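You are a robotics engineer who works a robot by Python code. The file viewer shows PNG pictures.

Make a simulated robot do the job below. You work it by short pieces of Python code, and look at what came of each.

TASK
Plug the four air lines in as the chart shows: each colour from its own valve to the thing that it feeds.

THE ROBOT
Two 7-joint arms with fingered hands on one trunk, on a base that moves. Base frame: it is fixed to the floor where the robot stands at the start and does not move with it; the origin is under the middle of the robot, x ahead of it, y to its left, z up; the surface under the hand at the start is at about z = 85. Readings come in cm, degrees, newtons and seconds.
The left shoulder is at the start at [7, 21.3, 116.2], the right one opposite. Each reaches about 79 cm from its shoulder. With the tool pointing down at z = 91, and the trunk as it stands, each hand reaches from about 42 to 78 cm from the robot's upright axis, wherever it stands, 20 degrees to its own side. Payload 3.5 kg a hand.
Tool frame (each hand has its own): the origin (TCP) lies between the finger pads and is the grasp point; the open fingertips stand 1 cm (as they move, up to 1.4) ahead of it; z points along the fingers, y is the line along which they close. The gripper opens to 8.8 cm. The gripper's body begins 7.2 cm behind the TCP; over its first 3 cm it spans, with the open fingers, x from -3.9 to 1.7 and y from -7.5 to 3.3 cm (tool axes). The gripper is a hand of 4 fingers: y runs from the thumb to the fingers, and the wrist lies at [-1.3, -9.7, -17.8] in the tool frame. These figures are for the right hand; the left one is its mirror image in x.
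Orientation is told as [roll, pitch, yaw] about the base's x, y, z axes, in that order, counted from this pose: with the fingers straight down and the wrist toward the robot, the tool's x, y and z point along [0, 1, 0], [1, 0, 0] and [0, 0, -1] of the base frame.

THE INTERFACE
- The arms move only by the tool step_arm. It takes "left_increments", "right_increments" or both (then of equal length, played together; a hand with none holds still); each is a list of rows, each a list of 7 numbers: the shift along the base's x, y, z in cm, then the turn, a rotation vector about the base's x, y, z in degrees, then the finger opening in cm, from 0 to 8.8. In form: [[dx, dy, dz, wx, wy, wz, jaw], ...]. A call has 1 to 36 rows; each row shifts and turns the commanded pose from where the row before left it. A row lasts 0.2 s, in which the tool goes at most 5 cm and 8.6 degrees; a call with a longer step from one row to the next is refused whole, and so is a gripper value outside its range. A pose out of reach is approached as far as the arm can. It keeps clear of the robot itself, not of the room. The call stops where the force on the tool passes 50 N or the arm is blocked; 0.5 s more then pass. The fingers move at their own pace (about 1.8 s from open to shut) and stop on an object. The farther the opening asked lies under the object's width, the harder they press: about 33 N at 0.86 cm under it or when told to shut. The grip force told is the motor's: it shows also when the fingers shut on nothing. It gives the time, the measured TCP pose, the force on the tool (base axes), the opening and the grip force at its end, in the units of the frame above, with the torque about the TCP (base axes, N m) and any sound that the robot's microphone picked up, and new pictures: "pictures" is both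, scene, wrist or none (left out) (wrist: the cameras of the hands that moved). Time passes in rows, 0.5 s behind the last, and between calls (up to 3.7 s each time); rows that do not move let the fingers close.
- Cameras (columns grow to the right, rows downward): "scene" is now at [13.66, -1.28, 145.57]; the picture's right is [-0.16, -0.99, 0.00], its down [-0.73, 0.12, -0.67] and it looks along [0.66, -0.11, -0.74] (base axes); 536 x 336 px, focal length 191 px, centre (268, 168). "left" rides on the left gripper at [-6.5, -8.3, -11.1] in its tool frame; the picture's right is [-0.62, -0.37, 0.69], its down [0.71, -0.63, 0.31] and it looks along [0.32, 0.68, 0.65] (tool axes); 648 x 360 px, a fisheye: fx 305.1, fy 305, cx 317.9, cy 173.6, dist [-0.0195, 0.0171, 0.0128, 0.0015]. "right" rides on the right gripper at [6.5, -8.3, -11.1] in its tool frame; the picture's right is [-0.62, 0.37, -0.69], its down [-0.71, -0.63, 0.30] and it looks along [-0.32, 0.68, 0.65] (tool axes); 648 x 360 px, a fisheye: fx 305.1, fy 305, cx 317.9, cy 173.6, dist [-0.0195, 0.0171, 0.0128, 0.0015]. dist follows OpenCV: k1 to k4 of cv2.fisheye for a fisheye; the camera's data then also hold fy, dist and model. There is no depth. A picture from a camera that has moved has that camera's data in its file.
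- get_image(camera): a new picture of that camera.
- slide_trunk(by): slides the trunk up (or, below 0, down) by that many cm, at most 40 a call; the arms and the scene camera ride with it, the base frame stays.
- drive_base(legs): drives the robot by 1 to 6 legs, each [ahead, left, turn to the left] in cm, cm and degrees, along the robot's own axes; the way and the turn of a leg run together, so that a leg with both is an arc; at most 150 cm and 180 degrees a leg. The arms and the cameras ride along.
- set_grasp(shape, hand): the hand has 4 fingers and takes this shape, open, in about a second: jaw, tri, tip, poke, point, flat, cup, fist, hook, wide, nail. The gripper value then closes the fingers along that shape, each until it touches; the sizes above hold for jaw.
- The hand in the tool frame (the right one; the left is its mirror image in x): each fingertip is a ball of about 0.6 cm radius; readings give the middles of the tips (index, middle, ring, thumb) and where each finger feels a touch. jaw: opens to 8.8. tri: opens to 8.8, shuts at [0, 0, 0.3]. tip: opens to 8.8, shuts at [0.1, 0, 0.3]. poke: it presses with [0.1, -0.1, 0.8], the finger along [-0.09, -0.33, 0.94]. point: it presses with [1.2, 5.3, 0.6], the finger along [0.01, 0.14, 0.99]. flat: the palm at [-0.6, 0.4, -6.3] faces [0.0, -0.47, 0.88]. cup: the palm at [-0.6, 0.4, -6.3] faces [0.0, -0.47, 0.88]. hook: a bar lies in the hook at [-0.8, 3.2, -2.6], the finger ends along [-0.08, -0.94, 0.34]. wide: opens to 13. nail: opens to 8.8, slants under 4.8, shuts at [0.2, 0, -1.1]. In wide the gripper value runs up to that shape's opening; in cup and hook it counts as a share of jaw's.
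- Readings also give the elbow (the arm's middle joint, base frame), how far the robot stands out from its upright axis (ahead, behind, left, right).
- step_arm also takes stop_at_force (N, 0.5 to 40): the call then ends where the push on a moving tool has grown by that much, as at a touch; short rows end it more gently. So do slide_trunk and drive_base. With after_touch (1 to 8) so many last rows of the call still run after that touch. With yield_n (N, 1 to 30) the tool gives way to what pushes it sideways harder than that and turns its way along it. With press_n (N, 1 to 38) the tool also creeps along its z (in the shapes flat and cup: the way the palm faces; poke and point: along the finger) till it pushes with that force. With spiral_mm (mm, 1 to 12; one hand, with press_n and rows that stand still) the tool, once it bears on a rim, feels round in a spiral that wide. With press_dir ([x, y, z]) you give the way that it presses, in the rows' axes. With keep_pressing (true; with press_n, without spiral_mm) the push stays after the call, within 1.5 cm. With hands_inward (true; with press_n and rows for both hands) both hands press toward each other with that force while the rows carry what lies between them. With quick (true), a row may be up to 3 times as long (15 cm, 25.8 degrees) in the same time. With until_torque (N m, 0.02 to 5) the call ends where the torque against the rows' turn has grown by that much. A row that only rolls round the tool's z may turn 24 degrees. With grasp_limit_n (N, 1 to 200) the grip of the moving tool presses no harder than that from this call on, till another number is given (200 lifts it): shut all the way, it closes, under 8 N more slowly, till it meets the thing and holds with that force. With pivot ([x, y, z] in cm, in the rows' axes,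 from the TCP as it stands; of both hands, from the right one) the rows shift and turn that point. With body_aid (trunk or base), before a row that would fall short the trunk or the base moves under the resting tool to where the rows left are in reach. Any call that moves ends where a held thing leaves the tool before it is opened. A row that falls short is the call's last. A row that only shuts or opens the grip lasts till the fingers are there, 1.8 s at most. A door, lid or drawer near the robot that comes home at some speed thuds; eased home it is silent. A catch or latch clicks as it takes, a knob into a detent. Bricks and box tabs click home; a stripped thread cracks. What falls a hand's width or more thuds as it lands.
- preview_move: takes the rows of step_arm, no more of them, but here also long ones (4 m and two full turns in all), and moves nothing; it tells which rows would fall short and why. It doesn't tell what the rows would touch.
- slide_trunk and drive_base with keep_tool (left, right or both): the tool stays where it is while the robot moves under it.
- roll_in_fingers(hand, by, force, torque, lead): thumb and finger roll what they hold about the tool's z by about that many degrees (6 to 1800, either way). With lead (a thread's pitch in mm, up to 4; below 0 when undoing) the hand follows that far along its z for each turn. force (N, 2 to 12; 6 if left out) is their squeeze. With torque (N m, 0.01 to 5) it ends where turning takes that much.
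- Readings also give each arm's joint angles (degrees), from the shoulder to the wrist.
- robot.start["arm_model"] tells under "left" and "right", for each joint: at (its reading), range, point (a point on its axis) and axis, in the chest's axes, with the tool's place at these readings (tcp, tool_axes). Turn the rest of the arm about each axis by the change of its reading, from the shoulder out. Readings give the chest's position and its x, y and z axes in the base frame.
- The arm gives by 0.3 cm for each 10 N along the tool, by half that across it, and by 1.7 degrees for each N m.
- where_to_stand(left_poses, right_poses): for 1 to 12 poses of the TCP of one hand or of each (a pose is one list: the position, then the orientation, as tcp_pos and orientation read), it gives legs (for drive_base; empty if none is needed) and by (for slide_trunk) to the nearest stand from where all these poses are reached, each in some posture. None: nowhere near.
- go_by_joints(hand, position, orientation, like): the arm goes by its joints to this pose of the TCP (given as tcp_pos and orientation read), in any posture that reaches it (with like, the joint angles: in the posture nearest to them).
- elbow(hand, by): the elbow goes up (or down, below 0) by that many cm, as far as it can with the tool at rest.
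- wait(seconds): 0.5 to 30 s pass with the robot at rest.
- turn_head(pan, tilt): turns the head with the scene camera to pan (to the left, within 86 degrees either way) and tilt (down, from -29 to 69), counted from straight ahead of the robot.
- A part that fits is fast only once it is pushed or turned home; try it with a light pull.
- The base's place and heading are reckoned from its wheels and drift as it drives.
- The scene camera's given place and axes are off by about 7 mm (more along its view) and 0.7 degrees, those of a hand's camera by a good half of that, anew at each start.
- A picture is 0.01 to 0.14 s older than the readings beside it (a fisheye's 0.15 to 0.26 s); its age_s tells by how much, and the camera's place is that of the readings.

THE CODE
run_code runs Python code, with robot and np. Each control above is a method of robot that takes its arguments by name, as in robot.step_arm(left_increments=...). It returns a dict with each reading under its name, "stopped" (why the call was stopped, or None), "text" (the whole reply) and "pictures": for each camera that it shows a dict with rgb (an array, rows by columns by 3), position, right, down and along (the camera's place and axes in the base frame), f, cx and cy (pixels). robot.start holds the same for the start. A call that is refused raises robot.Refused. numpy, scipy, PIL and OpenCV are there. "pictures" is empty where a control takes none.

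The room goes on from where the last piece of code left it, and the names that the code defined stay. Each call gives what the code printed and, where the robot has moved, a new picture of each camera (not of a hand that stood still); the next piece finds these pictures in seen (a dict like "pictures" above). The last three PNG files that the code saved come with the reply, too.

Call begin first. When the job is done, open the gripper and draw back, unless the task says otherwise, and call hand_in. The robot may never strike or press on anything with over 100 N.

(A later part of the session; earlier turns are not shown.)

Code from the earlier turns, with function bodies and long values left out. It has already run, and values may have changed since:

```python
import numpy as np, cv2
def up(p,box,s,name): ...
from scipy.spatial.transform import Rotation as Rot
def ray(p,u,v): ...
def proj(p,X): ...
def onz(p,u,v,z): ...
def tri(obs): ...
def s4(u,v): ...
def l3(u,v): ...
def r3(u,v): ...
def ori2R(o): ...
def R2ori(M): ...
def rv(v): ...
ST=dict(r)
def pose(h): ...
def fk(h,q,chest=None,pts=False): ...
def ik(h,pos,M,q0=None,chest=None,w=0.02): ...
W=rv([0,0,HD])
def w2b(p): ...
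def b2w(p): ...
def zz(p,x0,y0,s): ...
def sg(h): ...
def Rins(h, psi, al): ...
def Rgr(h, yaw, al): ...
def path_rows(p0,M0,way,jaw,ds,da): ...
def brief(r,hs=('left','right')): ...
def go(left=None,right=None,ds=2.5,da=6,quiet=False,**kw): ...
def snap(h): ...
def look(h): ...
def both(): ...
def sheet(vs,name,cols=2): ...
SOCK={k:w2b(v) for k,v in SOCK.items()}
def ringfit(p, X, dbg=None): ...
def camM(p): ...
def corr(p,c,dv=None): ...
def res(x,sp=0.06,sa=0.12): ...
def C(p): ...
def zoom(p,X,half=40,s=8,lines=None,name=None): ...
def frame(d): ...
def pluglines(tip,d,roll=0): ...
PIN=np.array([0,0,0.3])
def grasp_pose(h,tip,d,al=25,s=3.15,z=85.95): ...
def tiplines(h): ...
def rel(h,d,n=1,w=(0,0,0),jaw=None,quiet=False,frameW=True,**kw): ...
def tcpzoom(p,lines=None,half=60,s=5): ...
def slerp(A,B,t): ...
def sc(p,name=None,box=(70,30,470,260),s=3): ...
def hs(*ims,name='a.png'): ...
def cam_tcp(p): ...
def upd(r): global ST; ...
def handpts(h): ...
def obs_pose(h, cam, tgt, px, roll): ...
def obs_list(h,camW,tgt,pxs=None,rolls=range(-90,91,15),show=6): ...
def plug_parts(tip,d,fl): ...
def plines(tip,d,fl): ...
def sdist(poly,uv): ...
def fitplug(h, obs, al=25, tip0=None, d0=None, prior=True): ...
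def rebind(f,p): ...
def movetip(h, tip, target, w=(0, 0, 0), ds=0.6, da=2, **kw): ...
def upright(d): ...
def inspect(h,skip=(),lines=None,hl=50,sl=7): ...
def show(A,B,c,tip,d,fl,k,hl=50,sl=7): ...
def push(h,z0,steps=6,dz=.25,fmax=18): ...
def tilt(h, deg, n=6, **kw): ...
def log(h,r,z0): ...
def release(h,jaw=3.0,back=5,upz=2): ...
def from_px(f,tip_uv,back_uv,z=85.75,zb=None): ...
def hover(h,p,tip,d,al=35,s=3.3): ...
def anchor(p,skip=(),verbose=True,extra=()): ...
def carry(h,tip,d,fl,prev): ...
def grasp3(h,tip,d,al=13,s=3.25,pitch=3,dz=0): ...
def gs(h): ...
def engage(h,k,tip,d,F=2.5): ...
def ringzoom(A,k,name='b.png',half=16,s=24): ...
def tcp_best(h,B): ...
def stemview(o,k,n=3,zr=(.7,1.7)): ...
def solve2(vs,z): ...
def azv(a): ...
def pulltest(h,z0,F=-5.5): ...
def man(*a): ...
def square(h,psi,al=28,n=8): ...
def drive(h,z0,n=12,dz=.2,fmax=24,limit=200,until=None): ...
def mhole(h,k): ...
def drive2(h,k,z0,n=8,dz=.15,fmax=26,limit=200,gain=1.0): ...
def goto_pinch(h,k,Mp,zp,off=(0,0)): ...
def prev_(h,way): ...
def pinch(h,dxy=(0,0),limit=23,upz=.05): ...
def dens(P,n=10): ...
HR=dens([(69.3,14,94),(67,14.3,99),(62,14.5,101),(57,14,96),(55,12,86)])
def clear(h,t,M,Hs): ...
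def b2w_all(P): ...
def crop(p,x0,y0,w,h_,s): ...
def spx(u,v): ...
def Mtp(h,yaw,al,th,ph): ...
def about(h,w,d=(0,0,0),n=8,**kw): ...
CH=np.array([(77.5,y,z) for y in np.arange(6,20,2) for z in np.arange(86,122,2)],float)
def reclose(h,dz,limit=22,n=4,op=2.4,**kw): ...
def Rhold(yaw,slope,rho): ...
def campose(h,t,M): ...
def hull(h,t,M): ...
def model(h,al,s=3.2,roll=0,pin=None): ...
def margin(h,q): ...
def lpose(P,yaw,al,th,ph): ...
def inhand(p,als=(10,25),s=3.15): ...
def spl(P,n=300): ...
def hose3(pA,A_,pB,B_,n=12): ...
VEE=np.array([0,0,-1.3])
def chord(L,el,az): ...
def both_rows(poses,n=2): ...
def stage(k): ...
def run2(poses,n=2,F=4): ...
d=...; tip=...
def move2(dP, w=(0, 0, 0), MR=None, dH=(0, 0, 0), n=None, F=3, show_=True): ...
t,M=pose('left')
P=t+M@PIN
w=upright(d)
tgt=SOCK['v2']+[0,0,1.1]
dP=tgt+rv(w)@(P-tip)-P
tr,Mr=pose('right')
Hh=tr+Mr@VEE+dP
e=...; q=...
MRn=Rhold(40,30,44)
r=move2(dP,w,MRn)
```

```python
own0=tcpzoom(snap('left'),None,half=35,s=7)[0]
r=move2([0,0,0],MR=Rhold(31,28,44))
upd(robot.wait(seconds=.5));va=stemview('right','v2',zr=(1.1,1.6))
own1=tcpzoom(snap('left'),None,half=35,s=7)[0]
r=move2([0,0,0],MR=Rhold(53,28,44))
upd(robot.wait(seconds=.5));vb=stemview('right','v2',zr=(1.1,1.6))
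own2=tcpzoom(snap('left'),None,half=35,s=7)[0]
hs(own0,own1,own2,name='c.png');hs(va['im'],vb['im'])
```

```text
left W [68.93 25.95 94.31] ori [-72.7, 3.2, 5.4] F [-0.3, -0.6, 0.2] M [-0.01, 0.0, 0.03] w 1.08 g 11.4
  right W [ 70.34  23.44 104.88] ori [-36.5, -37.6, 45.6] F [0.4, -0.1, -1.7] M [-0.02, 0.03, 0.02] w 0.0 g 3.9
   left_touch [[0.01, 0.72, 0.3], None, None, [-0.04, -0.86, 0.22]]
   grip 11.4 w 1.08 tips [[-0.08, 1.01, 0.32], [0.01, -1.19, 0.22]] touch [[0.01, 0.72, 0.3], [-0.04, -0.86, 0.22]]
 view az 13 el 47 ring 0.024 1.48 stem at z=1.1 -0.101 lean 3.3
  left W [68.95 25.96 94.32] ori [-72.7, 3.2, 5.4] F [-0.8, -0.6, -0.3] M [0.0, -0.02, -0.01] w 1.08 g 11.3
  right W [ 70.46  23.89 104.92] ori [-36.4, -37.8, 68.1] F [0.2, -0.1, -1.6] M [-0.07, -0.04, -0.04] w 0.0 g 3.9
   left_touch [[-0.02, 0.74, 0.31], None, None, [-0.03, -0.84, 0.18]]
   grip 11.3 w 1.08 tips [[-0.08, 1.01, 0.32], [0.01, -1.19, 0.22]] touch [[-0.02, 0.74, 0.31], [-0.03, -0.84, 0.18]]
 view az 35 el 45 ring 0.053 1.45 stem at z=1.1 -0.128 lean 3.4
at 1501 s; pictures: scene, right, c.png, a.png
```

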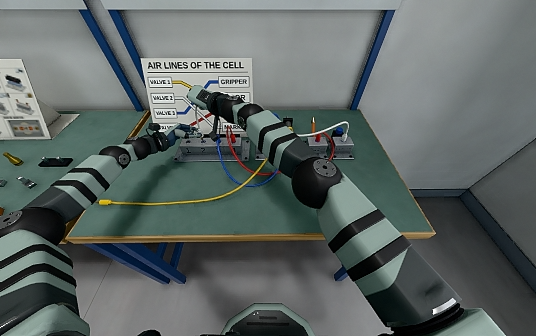

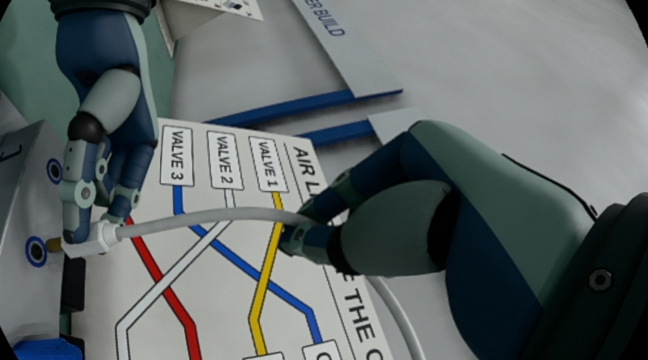

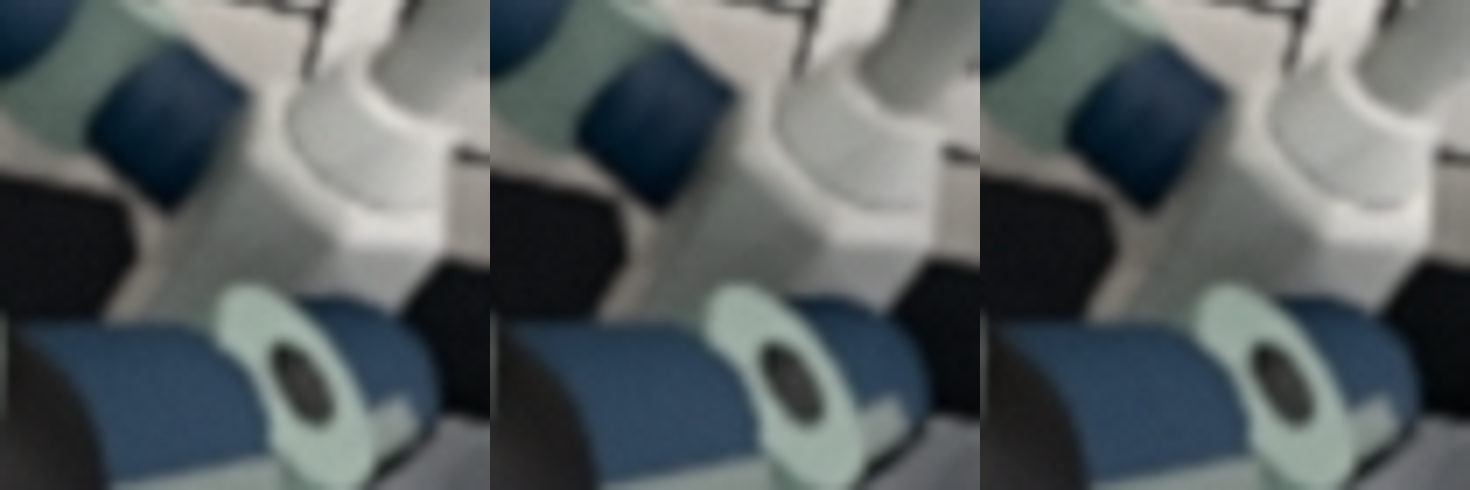

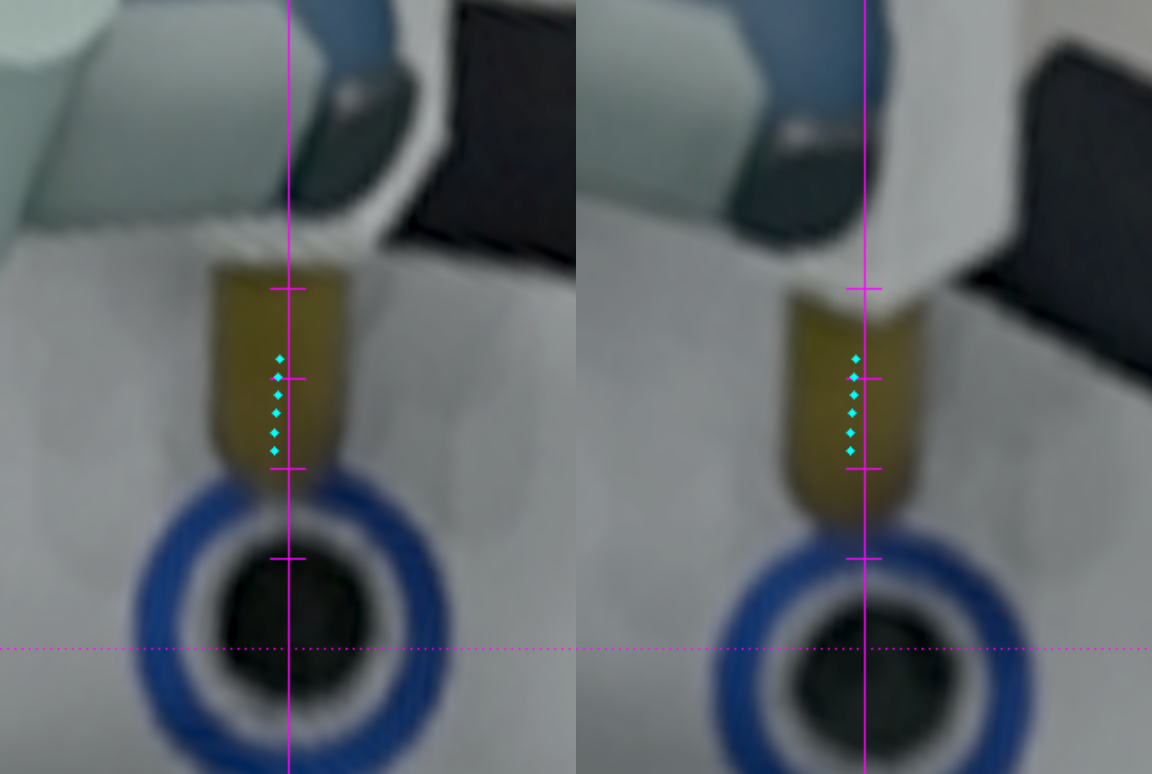

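```python
r=move2(W@[.08,-.11,-.55],n=4)
upd(robot.wait(seconds=.5));vb=stemview('right','v2',zr=(.6,1.2))
own0=tcpzoom(snap('left'),None,half=35,s=7)[0]
r=move2([0,0,0],MR=Rhold(31,28,44))
upd(robot.wait(seconds=.5));va=stemview('right','v2',zr=(.6,1.2))
own1=tcpzoom(snap('left'),None,half=35,s=7)[0]
hs(own0,own1,name='c.png');hs(va['im'],vb['im'])
```

```text
left W [69.   25.81 93.79] ori [-72.7, 3.2, 5.4] F [-0.9, 0.1, -0.6] M [0.01, -0.01, 0.0] w 1.08 g 10.8
  right W [ 70.39  23.95 104.21] ori [-36.4, -37.8, 68.1] F [-0.2, 0.9, 0.0] M [-0.01, -0.02, 0.0] w 0.0 g 3.9
   left_touch [[-0.02, 0.64, 0.32], None, None, [-0.05, -0.81, 0.2]]
   grip 10.8 w 1.08 tips [[-0.08, 1.01, 0.32], [0.01, -1.19, 0.22]] touch [[-0.02, 0.64, 0.32], [-0.05, -0.81, 0.2]]
 view az 35 el 44 ring 0.128 1.49 stem at z=0.6 0.124 lean -3.4
  left W [69.01 25.83 93.78] ori [-72.7, 3.2, 5.4] F [-0.3, -0.3, -0.1] M [-0.02, 0.01, -0.04] w 1.08 g 11.1
  right W [ 70.55  23.29 104.12] ori [-36.7, -37.8, 45.8] F [0.0, -1.0, -0.5] M [0.01, 0.02, 0.0] w 0.0 g 4.3
   left_touch [[0.04, 0.79, 0.26], None, None, [-0.03, -0.83, 0.18]]
   grip 11.1 w 1.08 tips [[-0.08, 1.01, 0.32], [0.01, -1.19, 0.22]] touch [[0.04, 0.79, 0.26], [-0.03, -0.83, 0.18]]
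 view az 14 el 46 ring 0.054 1.5 stem at z=0.6 0.191 lean -7.4
at 1512 s; pictures: scene, right, left, c.png, a.png
```

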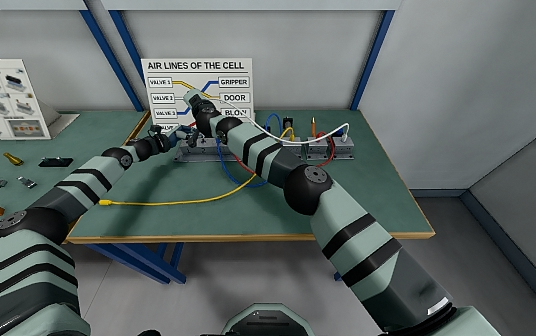

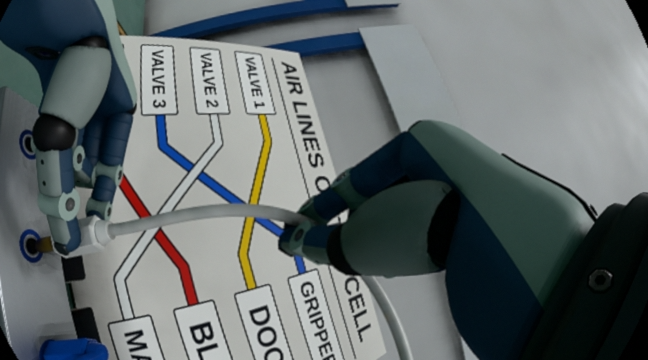

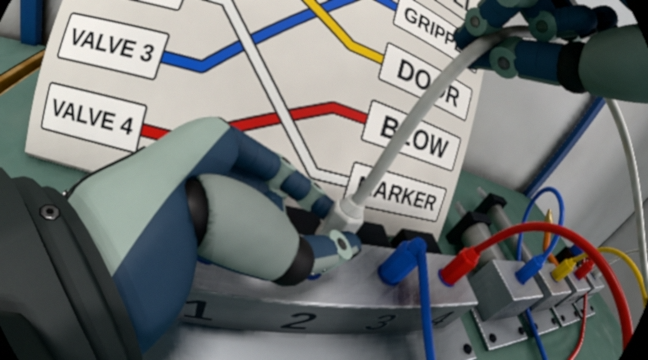

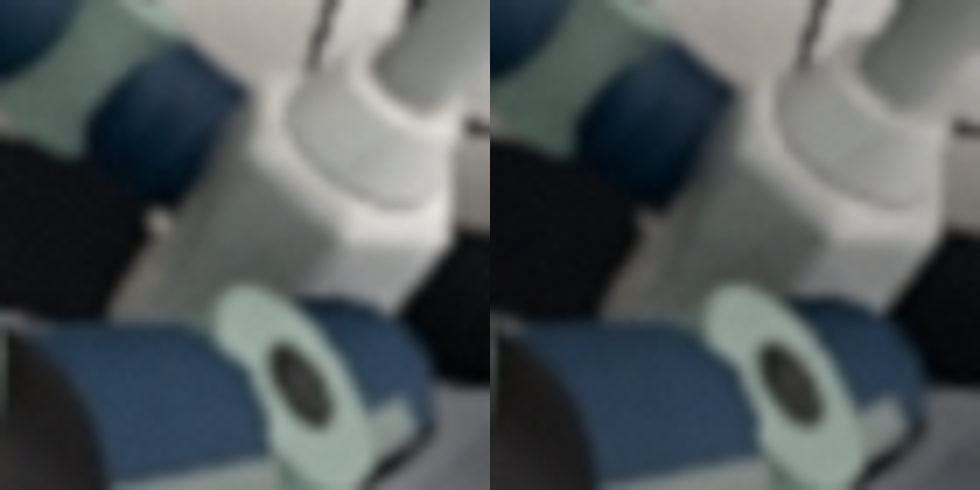

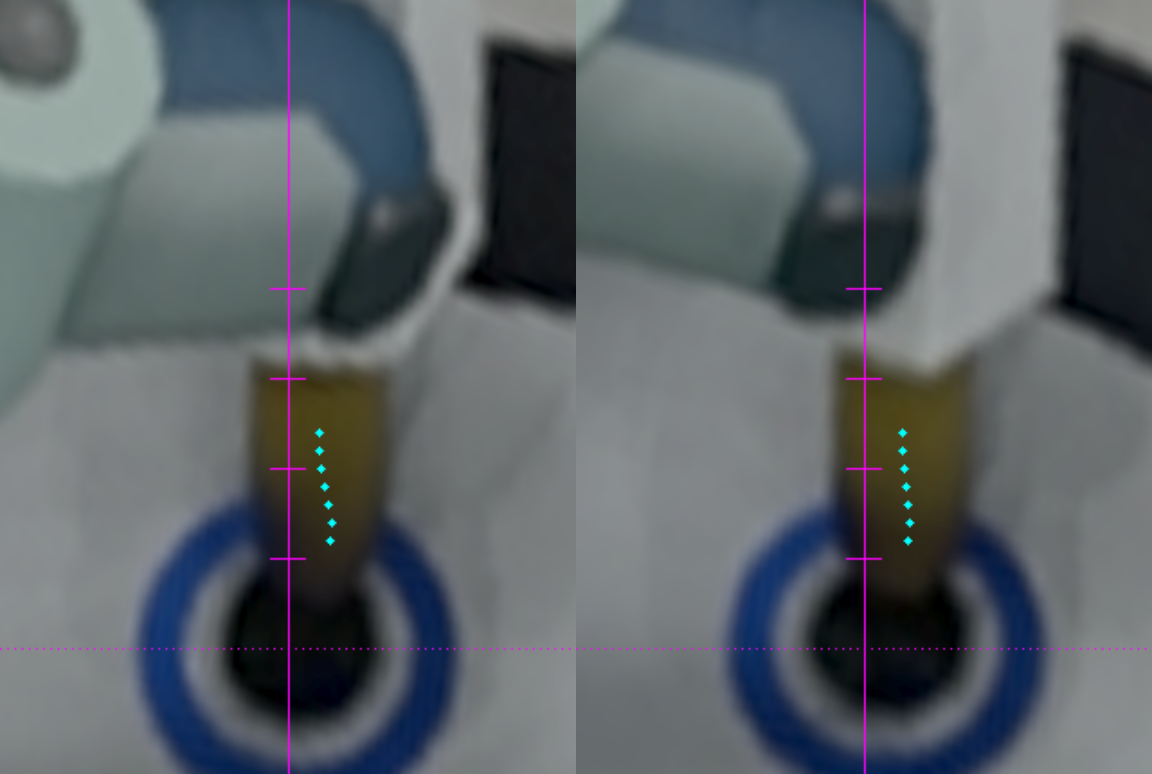

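```python
r=move2(W@[.0,.10,-.3],n=3)
upd(robot.wait(seconds=.5));va=stemview('right','v2',zr=(.6,1.0))
hs(va['im'],tcpzoom(snap('left'),None,half=35,s=7)[0])
```

```text
left W [68.98 25.89 93.36] ori [-72.7, 3.2, 5.4] F [-0.6, 0.3, 0.7] M [0.0, -0.02, 0.03] w 1.09 g 10.8
  right W [ 70.43  23.47 104.06] ori [-36.7, -37.8, 45.8] F [-0.5, -0.1, -1.1] M [-0.03, -0.02, -0.04] w 0.0 g 3.7
   left_touch [[-0.1, 0.69, 0.29], None, None, [-0.11, -0.81, 0.2]]
   grip 10.8 w 1.09 tips [[-0.08, 1.01, 0.32], [-0.08, -1.18, 0.14]] touch [[-0.1, 0.69, 0.29], [-0.11, -0.81, 0.2]]
 view az 14 el 45 ring 0.025 1.5 stem at z=0.6 -0.022 lean 1.0
at 1513 s; pictures: scene, a.png
```

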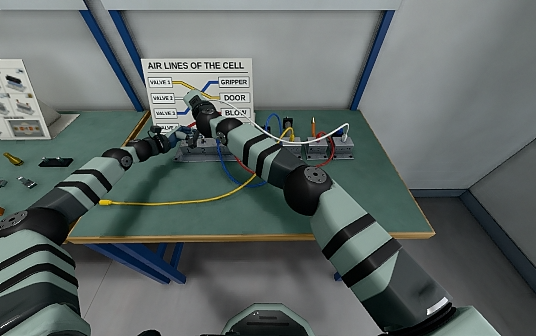

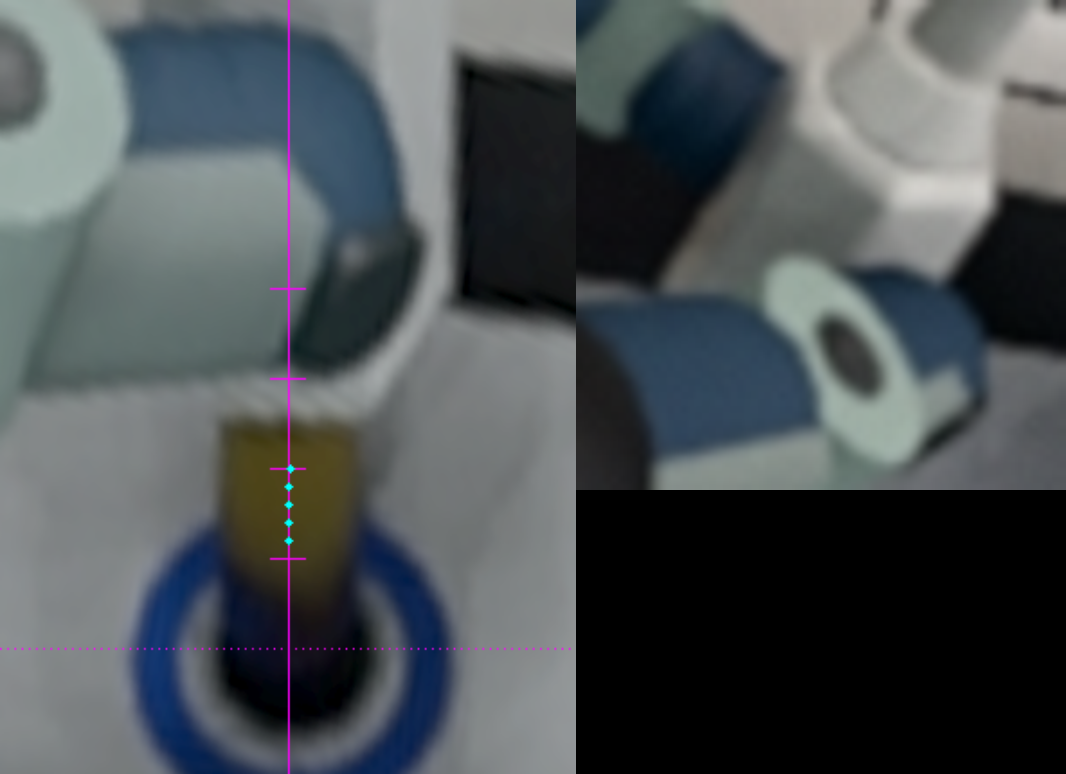

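```python
z0=93.18
r=move2([0,0,-1.1],n=11,F=3);log('left',r,z0)
upd(robot.wait(seconds=.5));log('left',ST,z0);va=stemview('right','v2',zr=(.1,.5))
hs(va['im'],tcpzoom(snap('left'),None,half=35,s=7)[0])
```

```text
left W [68.95 25.94 92.49] ori [-72.7, 3.2, 5.4] F [-0.5, 0.8, 0.9] M [0.0, 0.03, 0.01] w 1.0 g 23.8
  right W [ 70.33  23.51 103.  ] ori [-36.6, -37.8, 45.8] F [1.2, 0.7, 0.7] M [0.04, 0.02, -0.01] w 0.0 g 4.2
  STOPPED stopped in row 11 (left hand): the force on the tool changed by as much as was asked; the commanded pose now lies on the row's line, as far along as the tool got
   left_touch [[-0.13, 0.69, 0.33], None, None, [-0.15, -0.79, 0.2]]
   grip 23.8 w 1.0 tips [[-0.08, 1.01, 0.32], [-0.14, -1.11, 0.14]] touch [[-0.13, 0.69, 0.33], [-0.15, -0.79, 0.2]]
W [68.95 25.94 92.49] depth 0.69 F [-0.6  0.7  0.9] M [-0.    0.03  0.01] g 23.8  [-0.08, 1.01, 0.32] [-0.14, -1.11, 0.14] [] stopped in row 11 (left hand): the force on the tool changed by as much as was asked; the commanded pose now lies on the row's line, as far along as the tool got
W [68.94 25.92 92.45] depth 0.73 F [-1.7  0.6  1.2] M [-0.01  0.03  0.01] g 10.8  [-0.2, 1.02, 0.35] [-0.1, -1.21, 0.26] [] 
 view az 14 el 43 ring 0.033 1.5 stem at z=0.1 0.05 lean 1.8
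at 1516 s; pictures: scene, right, left, a.png
```

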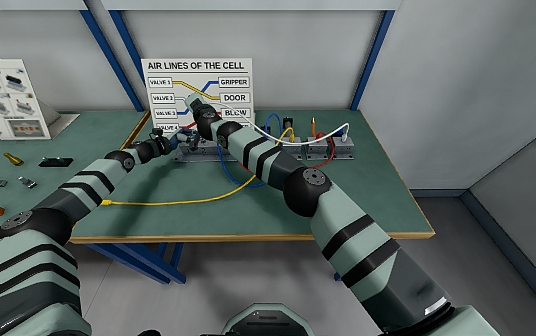

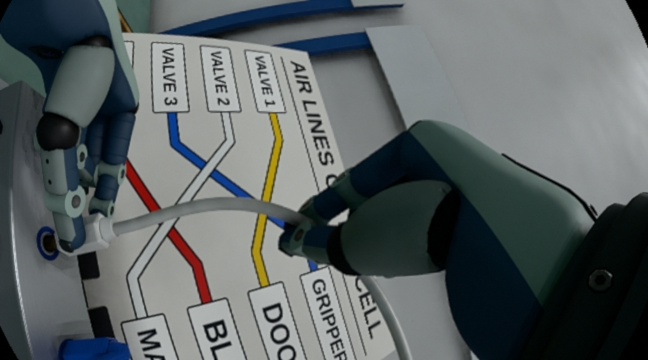

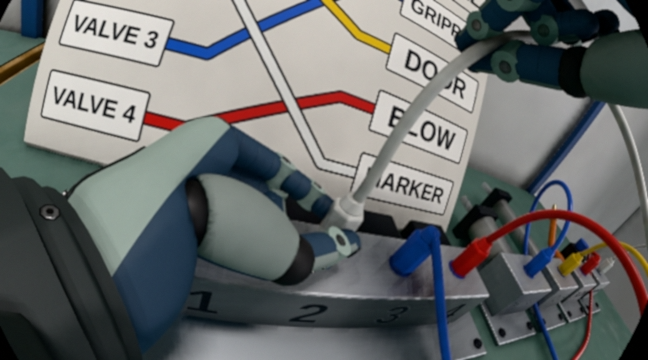

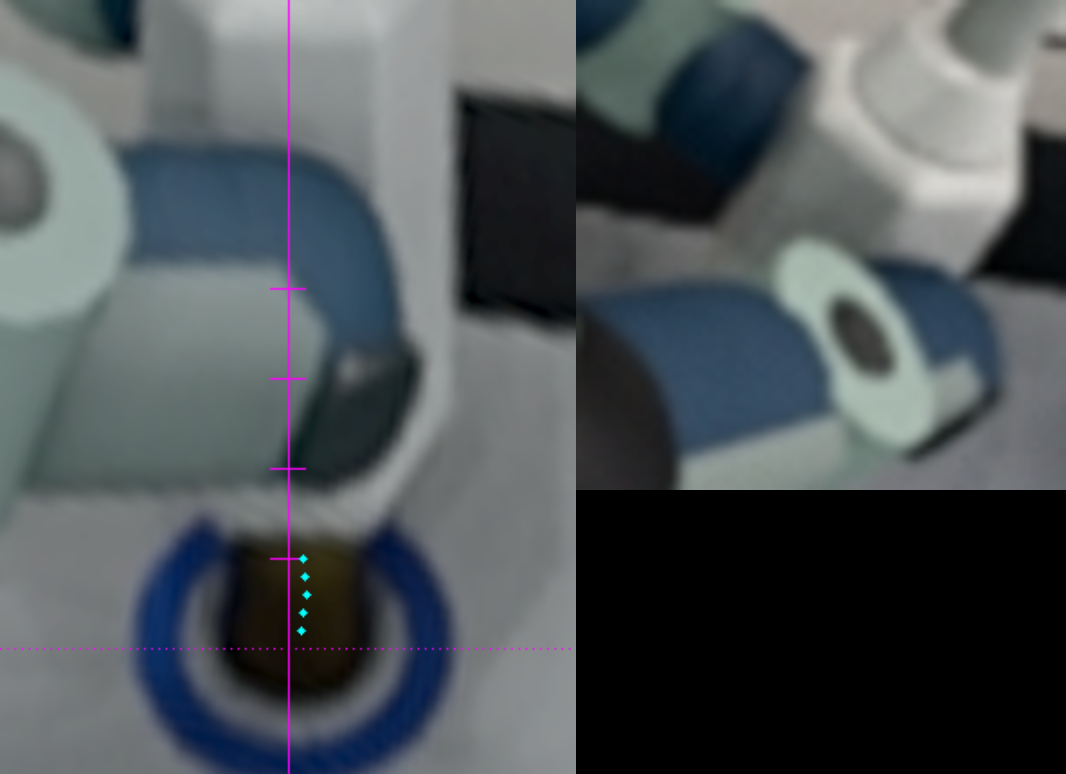

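```python
h='left'
r=drive(h,z0,n=4,dz=.18,fmax=7,limit=26)
r=tilt(h,9,n=5,quiet=True);log(h,r,z0)
r=drive(h,z0,n=4,dz=.18,fmax=12,limit=26)
va=stemview('right','v2',zr=(.1,.5))
hs(va['im'],tcpzoom(snap('left'),None,half=45,s=7)[0])
```

```text
W [68.84 25.96 92.39] depth 0.79 F [-1.3 -0.1  0.5] M [ 0.03  0.07 -0.01] g 15.8  [-0.51, 0.94, 0.33] [-0.1, -1.21, 0.26] [] 
W [68.93 25.89 92.41] depth 0.77 F [-0.5  0.3  2.9] M [-0.02  0.02  0.  ] g 26.1  [-0.06, 1.05, 0.26] [-0.18, -1.09, 0.2] [] 
W [68.93 25.85 92.29] depth 0.89 F [1.8 0.1 3. ] M [ 0.02 -0.01  0.  ] g 25.7  [-0.06, 1.05, 0.26] [-0.18, -1.09, 0.2] [] 
W [68.95 25.85 92.15] depth 1.03 F [ 0.9 -0.   4.6] M [-0.03  0.    0.05] g 26.6  [-0.06, 1.05, 0.26] [-0.18, -1.09, 0.2] [[3.07, 1.55, -2.87]] 
W [68.94 25.75 92.09] depth 1.09 F [1.9 0.3 3.7] M [-0.   -0.04 -0.03] g 26.1  [-0.06, 1.05, 0.26] [-0.18, -1.09, 0.2] [] 
W [68.93 25.74 92.07] depth 1.11 F [0.6 0.2 5.7] M [-0.06 -0.1  -0.01] g 26.3  [-0.06, 1.05, 0.26] [-0.18, -1.09, 0.2] [] 
W [68.95 25.83 92.12] depth 1.06 F [-0.2 -0.4  6.9] M [-0.07 -0.02 -0.01] g 25.9  [-0.06, 1.05, 0.26] [-0.25, -1.11, 0.24] [] 
W [68.95 25.82 92.1 ] depth 1.08 F [-0.5  1.2  8.7] M [-0.05 -0.03 -0.01] g 25.7  [-0.06, 1.05, 0.26] [-0.25, -1.11, 0.24] [] 
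W [69.01 25.83 91.94] depth 1.24 F [ 0.7 -0.7 10.8] M [-0.06 -0.04  0.01] g 25.8  [-0.06, 1.05, 0.26] [-0.25, -1.11, 0.24] [] 
 view az 14 el 43 ring -0.009 1.48 stem at z=0.1 0.117 lean -16.9
at 1522 s; pictures: scene, left, a.png
```

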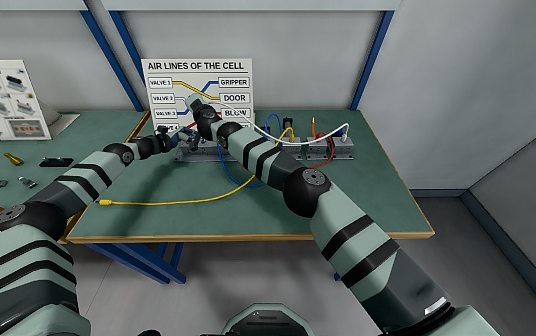

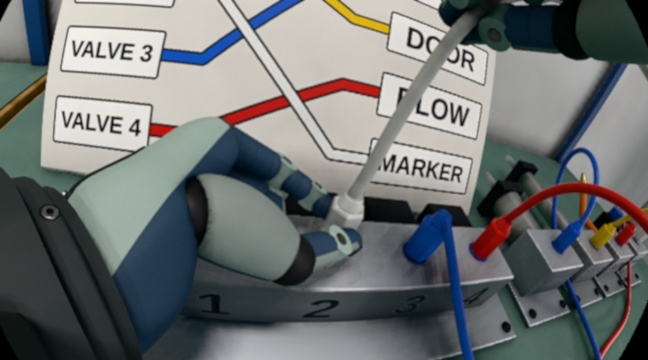

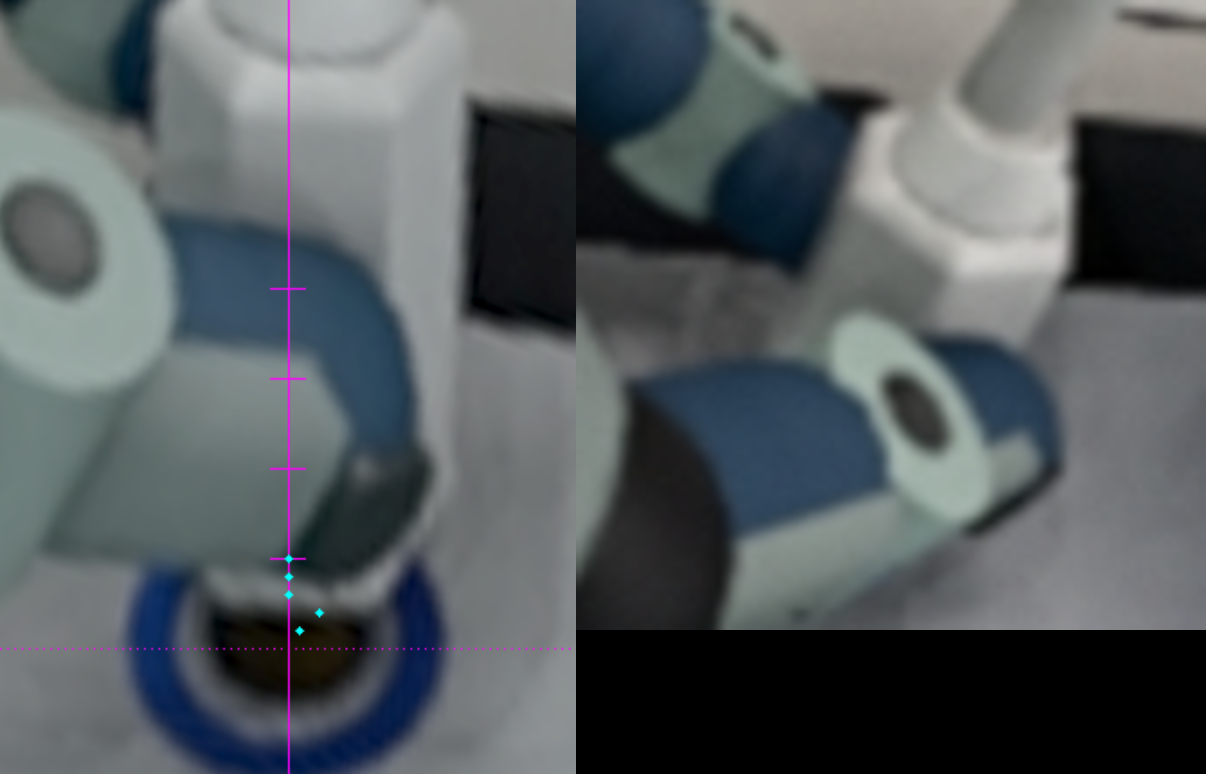

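```python
r=rel(h,[0,.1,0],1,quiet=True);log(h,r,z0)
r=drive(h,z0,n=9,dz=.2,fmax=23,limit=200)
va=stemview('right','v2',zr=(.1,.5))
hs(va['im'],tcpzoom(snap('left'),None,half=45,s=7)[0])
```

```text
W [69.02 25.87 91.92] depth 1.26 F [ 0.4  0.4 10.6] M [-0.04 -0.04  0.01] g 26.0  [-0.06, 1.05, 0.26] [-0.25, -1.11, 0.24] [] 
W [69.06 25.99 91.93] depth 1.25 F [ 0.1 -2.2 13. ] M [-0.04 -0.07  0.01] g 32.9  [-0.04, 0.92, 0.31] [-0.25, -1.11, 0.24] [] 
W [69.04 25.96 91.88] depth 1.3 F [-1.   0.2 15.9] M [-0.07 -0.08 -0.02] g 32.8  [-0.11, 1.02, 0.24] [-0.36, -1.09, 0.26] [] 
W [68.97 25.89 91.86] depth 1.32 F [-0.6 -0.6 17.1] M [-0.09 -0.08 -0.04] g 33.4  [-0.07, 0.88, 0.16] [-0.36, -1.09, 0.26] [] 
W [69.   25.9  91.72] depth 1.46 F [-1.3  0.5 16.8] M [-0.07 -0.11 -0.03] g 33.4  [-0.07, 0.88, 0.16] [-0.37, -1.1, 0.17] [] 
W [68.99 25.98 91.72] depth 1.46 F [-0.1  1.2 18.3] M [-0.04 -0.19 -0.03] g 33.2  [-0.07, 0.88, 0.16] [-0.47, -1.12, 0.13] [[3.03, 1.52, -2.81]] 
W [69.   25.99 91.67] depth 1.51 F [-2.3  0.3 20.9] M [-0.01 -0.16 -0.06] g 32.7  [-0.07, 0.88, 0.16] [-0.63, -1.1, 0.15] [[3.03, 1.52, -2.78]] 
W [68.91 25.89 91.5 ] depth 1.68 F [-1.9  0.5 24.1] M [ 0.1  -0.19 -0.08] g 32.8  [-0.07, 0.88, 0.16] [-0.63, -1.1, 0.15] [[2.89, 1.43, -2.83]] 
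 view az 14 el 42 ring 0.059 1.47 stem at z=0.1 -0.059 lean 0.0
at 1526 s; pictures: scene, left, a.png
```

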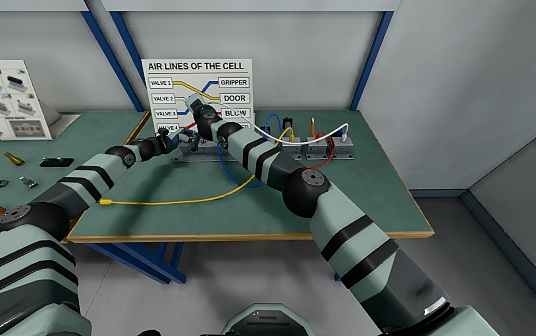

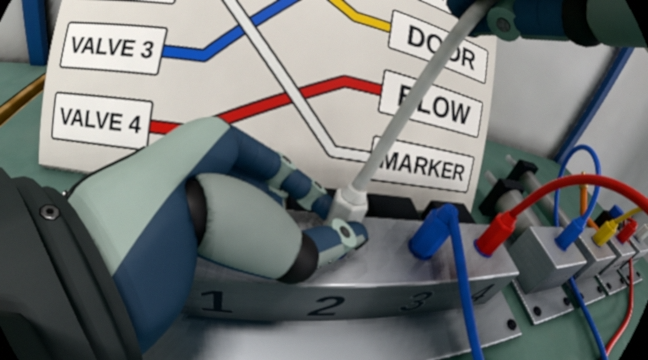

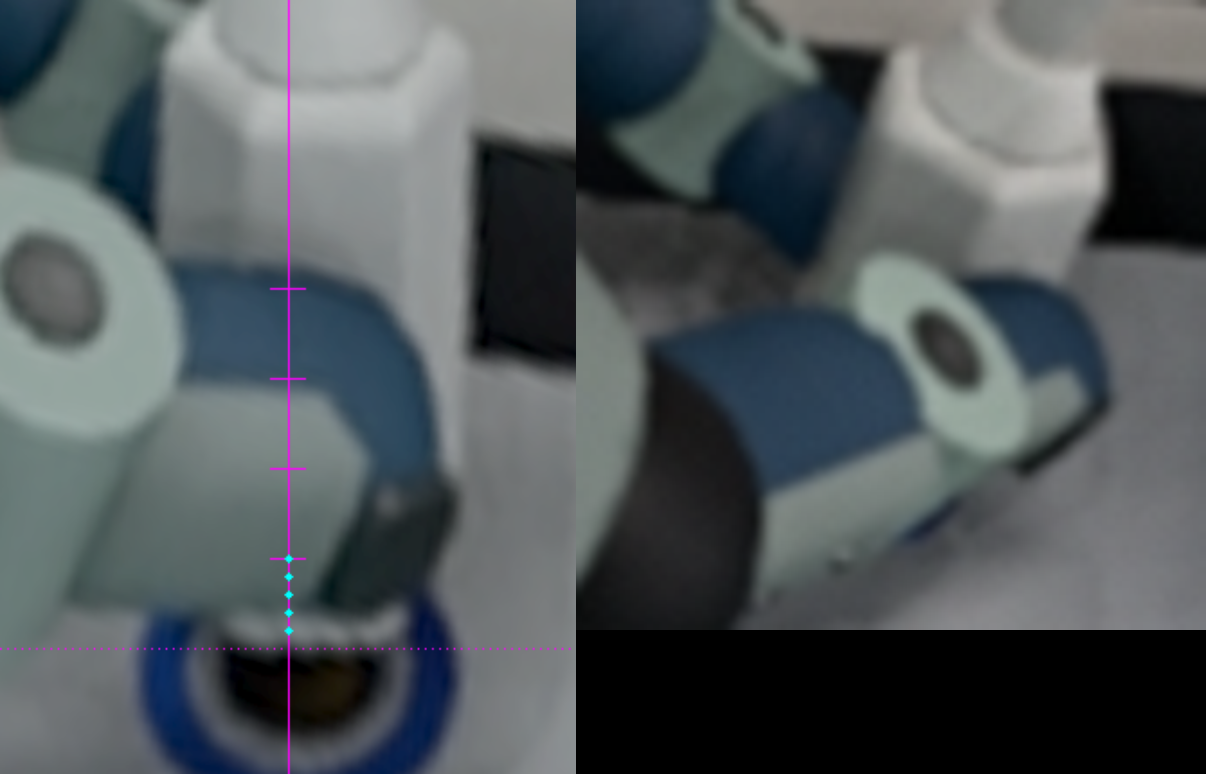

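```python
r=rel(h,[0,0,1.1],5,quiet=True,grasp_limit_n=26);log(h,r,z0)
r=tilt(h,7,n=5,quiet=True);log(h,r,z0)
t,M=pose(h);hd=M[:,2].copy();hd[2]=0;hd/=np.linalg.norm(hd)
r=about(h,(hd@W)*3,n=3,quiet=True);log(h,r,z0);print((hd@W).round(2),mhole(h,'v2').round(2))
r=drive2(h,'v2',z0,n=9,dz=.18,fmax=24,limit=200,gain=.7)
va=stemview('right','v2',zr=(.1,.5))
hs(va['im'],tcpzoom(snap('left'),None,half=45,s=7)[0])
```

```text
W [69.   26.05 91.71] depth 1.47 F [ 1.6  0.5 11.7] M [ 0.02 -0.14 -0.01] g 26.2  [-0.21, 1.03, 0.24] [-0.63, -1.1, 0.15] [[2.92, 1.54, -2.8]] 
W [68.92 25.84 91.57] depth 1.61 F [1.3 0.3 9.2] M [-0.03 -0.14 -0.01] g 26.0  [-0.21, 1.03, 0.24] [-0.51, -1.07, 0.22] [] 
W [68.88 25.83 91.54] depth 1.64 F [ 0.8  0.3 11.7] M [-0.03 -0.1  -0.04] g 26.7  [-0.21, 1.03, 0.24] [-0.66, -1.06, 0.26] [] 
[ 0.25 -0.97  0.  ] [-0.01 -0.07 -0.04]
W [68.73 25.99 91.6 ] depth 1.58 F [ 2.2  1.4 11.7] M [-0.   -0.15  0.  ] g 33.0  [-0.21, 1.03, 0.24] [-0.66, -1.06, 0.26] [] 
      Mhole [ 0.02 -0.08]
W [68.74 25.99 91.58] depth 1.6 F [ 1.2  1.  12.6] M [-0.03 -0.16 -0.05] g 32.7  [-0.21, 1.03, 0.24] [-0.66, -1.06, 0.26] [] 
      Mhole [ 0.  -0.1]
W [68.88 25.92 91.44] depth 1.74 F [ 3.6  1.7 15.3] M [-0.02 -0.2  -0.01] g 32.6  [-0.21, 1.03, 0.24] [-0.62, -0.88, 0.09] [] 
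      Mhole [ 0.01 -0.11]
W [68.87 25.93 91.43] depth 1.75 F [ 3.2  1.1 16.4] M [-0.02 -0.18 -0.05] g 32.6  [-0.21, 1.03, 0.24] [-0.62, -0.88, 0.09] [] 
      Mhole [ 0.02 -0.1 ]
W [68.64 25.96 91.52] depth 1.66 F [ 2.8  2.  17.6] M [-0.02 -0.23  0.  ] g 32.7  [-0.06, 1.06, 0.34] [-0.67, -0.79, 0.06] [] 
      Mhole [ 0.01 -0.11]
W [68.54 25.92 91.22] depth 1.96 F [ 2.6  1.  17.5] M [ 0.01 -0.27 -0.02] g 33.4  [-0.08, 1.16, 0.21] [-0.73, -0.77, 0.06] [] 
      Mhole [ 0.06 -0.15]
W [68.54 25.94 91.19] depth 1.99 F [ 3.   1.1 19.4] M [ 0.03 -0.25 -0.02] g 32.9  [-0.1, 1.29, 0.27] [-0.85, -0.72, 0.0] [] 
      Mhole [ 0.09 -0.12]
W [68.48 25.85 91.09] depth 2.09 F [ 2.7  2.5 20.6] M [-0.03 -0.31 -0.01] g 33.3  [0.04, 1.31, 0.33] [-0.92, -0.61, -0.04] [] 
      Mhole [-0.01 -0.17]
W [68.4  26.   91.04] depth 2.14 F [ 2.6  1.2 22.4] M [ 0.06 -0.35 -0.01] g 33.1  [0.0, 1.41, 0.35] [-1.01, -0.58, -0.04] [[2.99, 1.48, -2.73]] 
      Mhole [ 0.14 -0.18]
sheared
 view az 14 el 43 ring 0.127 1.49 stem at z=0.1 -0.127 lean 0.0
at 1533 s; pictures: scene, left, a.png
```

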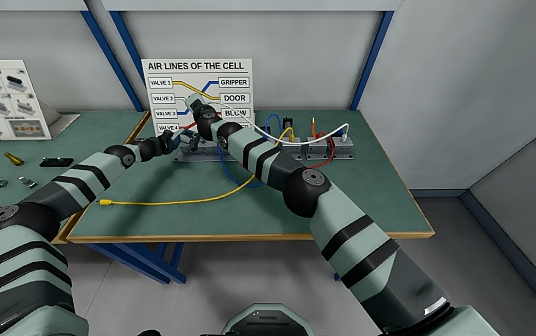

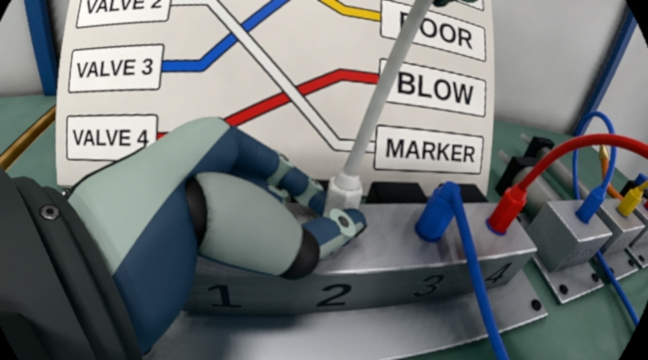

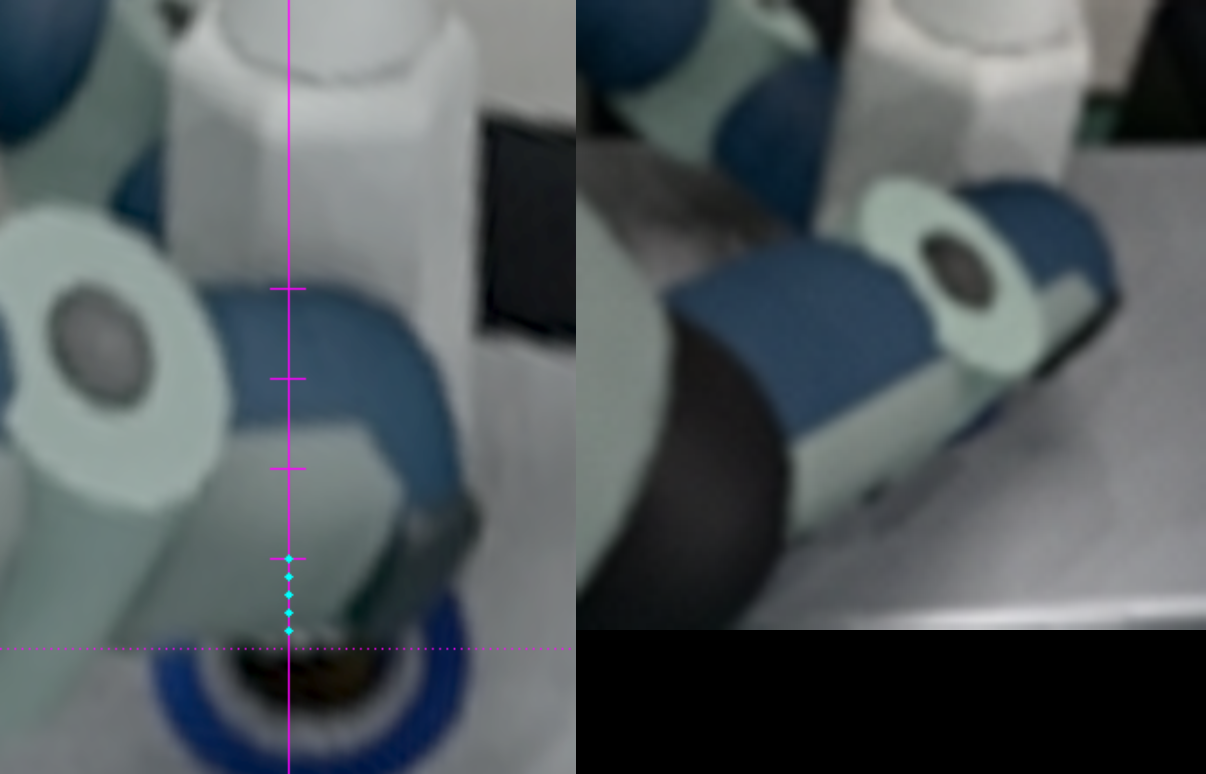

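```python
rel('right',[0,0,-.5],2,quiet=True)
for i in range(14):
    F=np.array(ST[h+'_force'])@W
    if F[2]<1.5 and i>0: break
    c_=np.clip(np.where(np.abs(F[:2])>.8,F[:2],0)*.04,-.12,.12)
    r=rel(h,[c_[0],c_[1],min(.35,max(.12,F[2]*.03))],1,quiet=True,grasp_limit_n=20);log(h,r,z0)
gs(h)
va=stemview('right','v2',zr=(.1,.5))
hs(va['im'],tcpzoom(snap('left'),None,half=45,s=7)[0])
```

```text
W [68.58 25.9  91.09] depth 2.09 F [ 3.4  2.8 17.3] M [-0.02 -0.26  0.01] g 22.4  [-0.15, 1.46, 0.25] [-1.06, -0.63, 0.02] [[2.96, 1.41, -2.69]] 
W [68.61 25.93 91.13] depth 2.05 F [ 2.4  0.5 14.1] M [ 0.02 -0.22  0.  ] g 20.5  [0.0, 1.27, 0.3] [-0.9, -0.61, 0.14] [] 
W [68.5  26.02 91.12] depth 2.06 F [ 1.1  0.5 10.8] M [ 0.02 -0.16  0.  ] g 19.7  [0.0, 1.27, 0.3] [-0.9, -0.61, 0.14] [] 
W [68.51 26.03 91.14] depth 2.04 F [0.4 0.6 8.3] M [-0.02 -0.12  0.03] g 20.1  [-0.1, 1.22, 0.28] [-0.9, -0.79, 0.03] [] 
W [68.61 26.04 91.31] depth 1.87 F [1.2 0.6 4.2] M [-0.01 -0.11  0.02] g 20.2  [-0.1, 1.22, 0.28] [-0.84, -0.76, 0.09] [] 
W [68.62 26.04 91.33] depth 1.85 F [1.9 0.9 3.5] M [-0.01 -0.08  0.02] g 19.8  [-0.1, 1.22, 0.28] [-0.84, -0.76, 0.09] [] 
W [68.62 26.04 91.34] depth 1.84 F [ 0.4 -0.2  2.4] M [-0.   -0.11  0.  ] g 19.7  [-0.1, 1.22, 0.28] [-0.84, -0.76, 0.09] [] 
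W [68.62 26.03 91.35] depth 1.83 F [-0.4  1.4  1.6] M [ 0.03 -0.09  0.04] g 20.0  [-0.1, 1.22, 0.28] [-0.84, -0.76, 0.09] [] 
W [68.61 25.99 91.34] depth 1.84 F [ 1.5  0.2 -1.4] M [ 0.03 -0.09  0.02] g 19.6  [-0.1, 1.22, 0.28] [-0.84, -0.76, 0.09] [] 
   grip 19.6 w 1.12 tips [[-0.1, 1.22, 0.28], [-0.84, -0.76, 0.09]] touch [[-0.08, 0.97, 0.28], [-0.83, -0.41, 0.11]]
 view az 14 el 42 ring 0.052 1.5 stem at z=0.1 -0.052 lean 0.0
at 1539 s; pictures: scene, right, a.png
```

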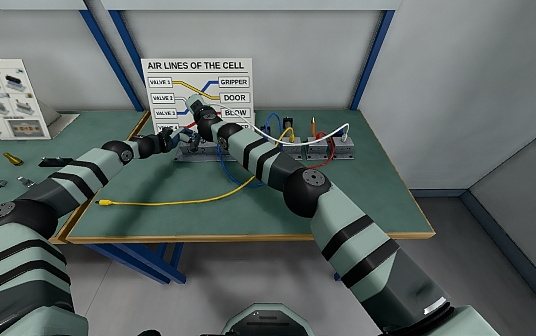

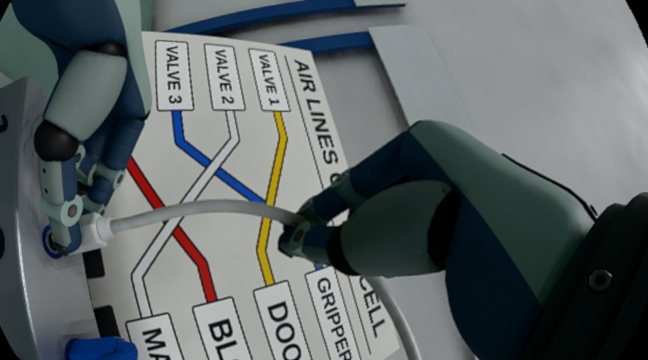

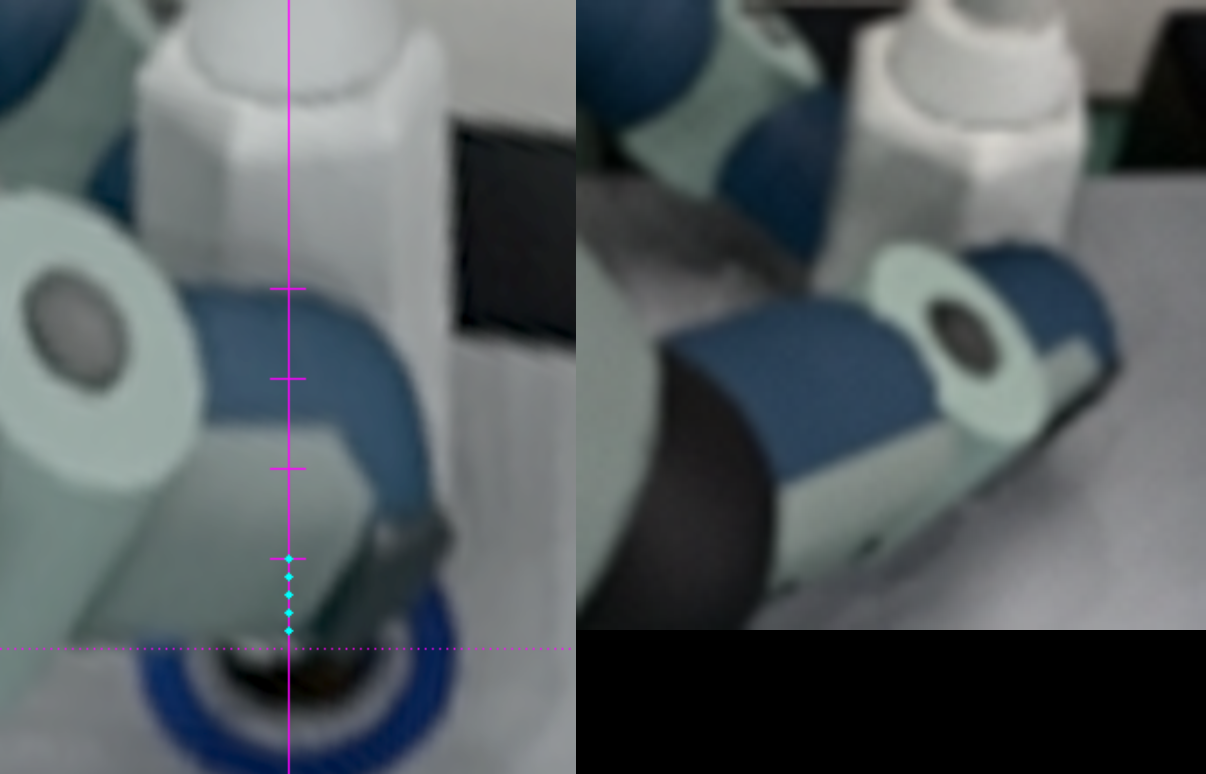

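```python
rel(h,[0,0,0],2,quiet=True,grasp_limit_n=6)
rel(h,[0,0,0],3,jaw=2.4,quiet=True);gs(h)
i0=stemview('right','v2',zr=(.1,.5))['im']
Mp=Rins(h,70,32); hd=Mp[:,2].copy();hd[2]=0;hd/=np.linalg.norm(hd); Mp=rv(hd*4)@Mp
goto_pinch(h,'v2',Mp,2.6)
i1=stemview('right','v2',zr=(.1,.5))['im']
hs(i0,i1,tcpzoom(snap('left'),None,half=45,s=7)[0])
```

```text
grip 0.0 w 2.44 tips [[0.04, 1.72, 0.32], [-0.08, -1.85, 0.12]] touch []
 view az 14 el 42 ring 0.128 0.99 stem at z=0.1 -0.128 lean 0.0
pinch offset [0.12 0.08 2.58] [0.1, -0.3, -0.3] None
 view az 14 el 42 ring 0.042 1.51 stem at z=0.1 -0.042 lean 0.0
at 1543 s; pictures: scene, left, a.png
```

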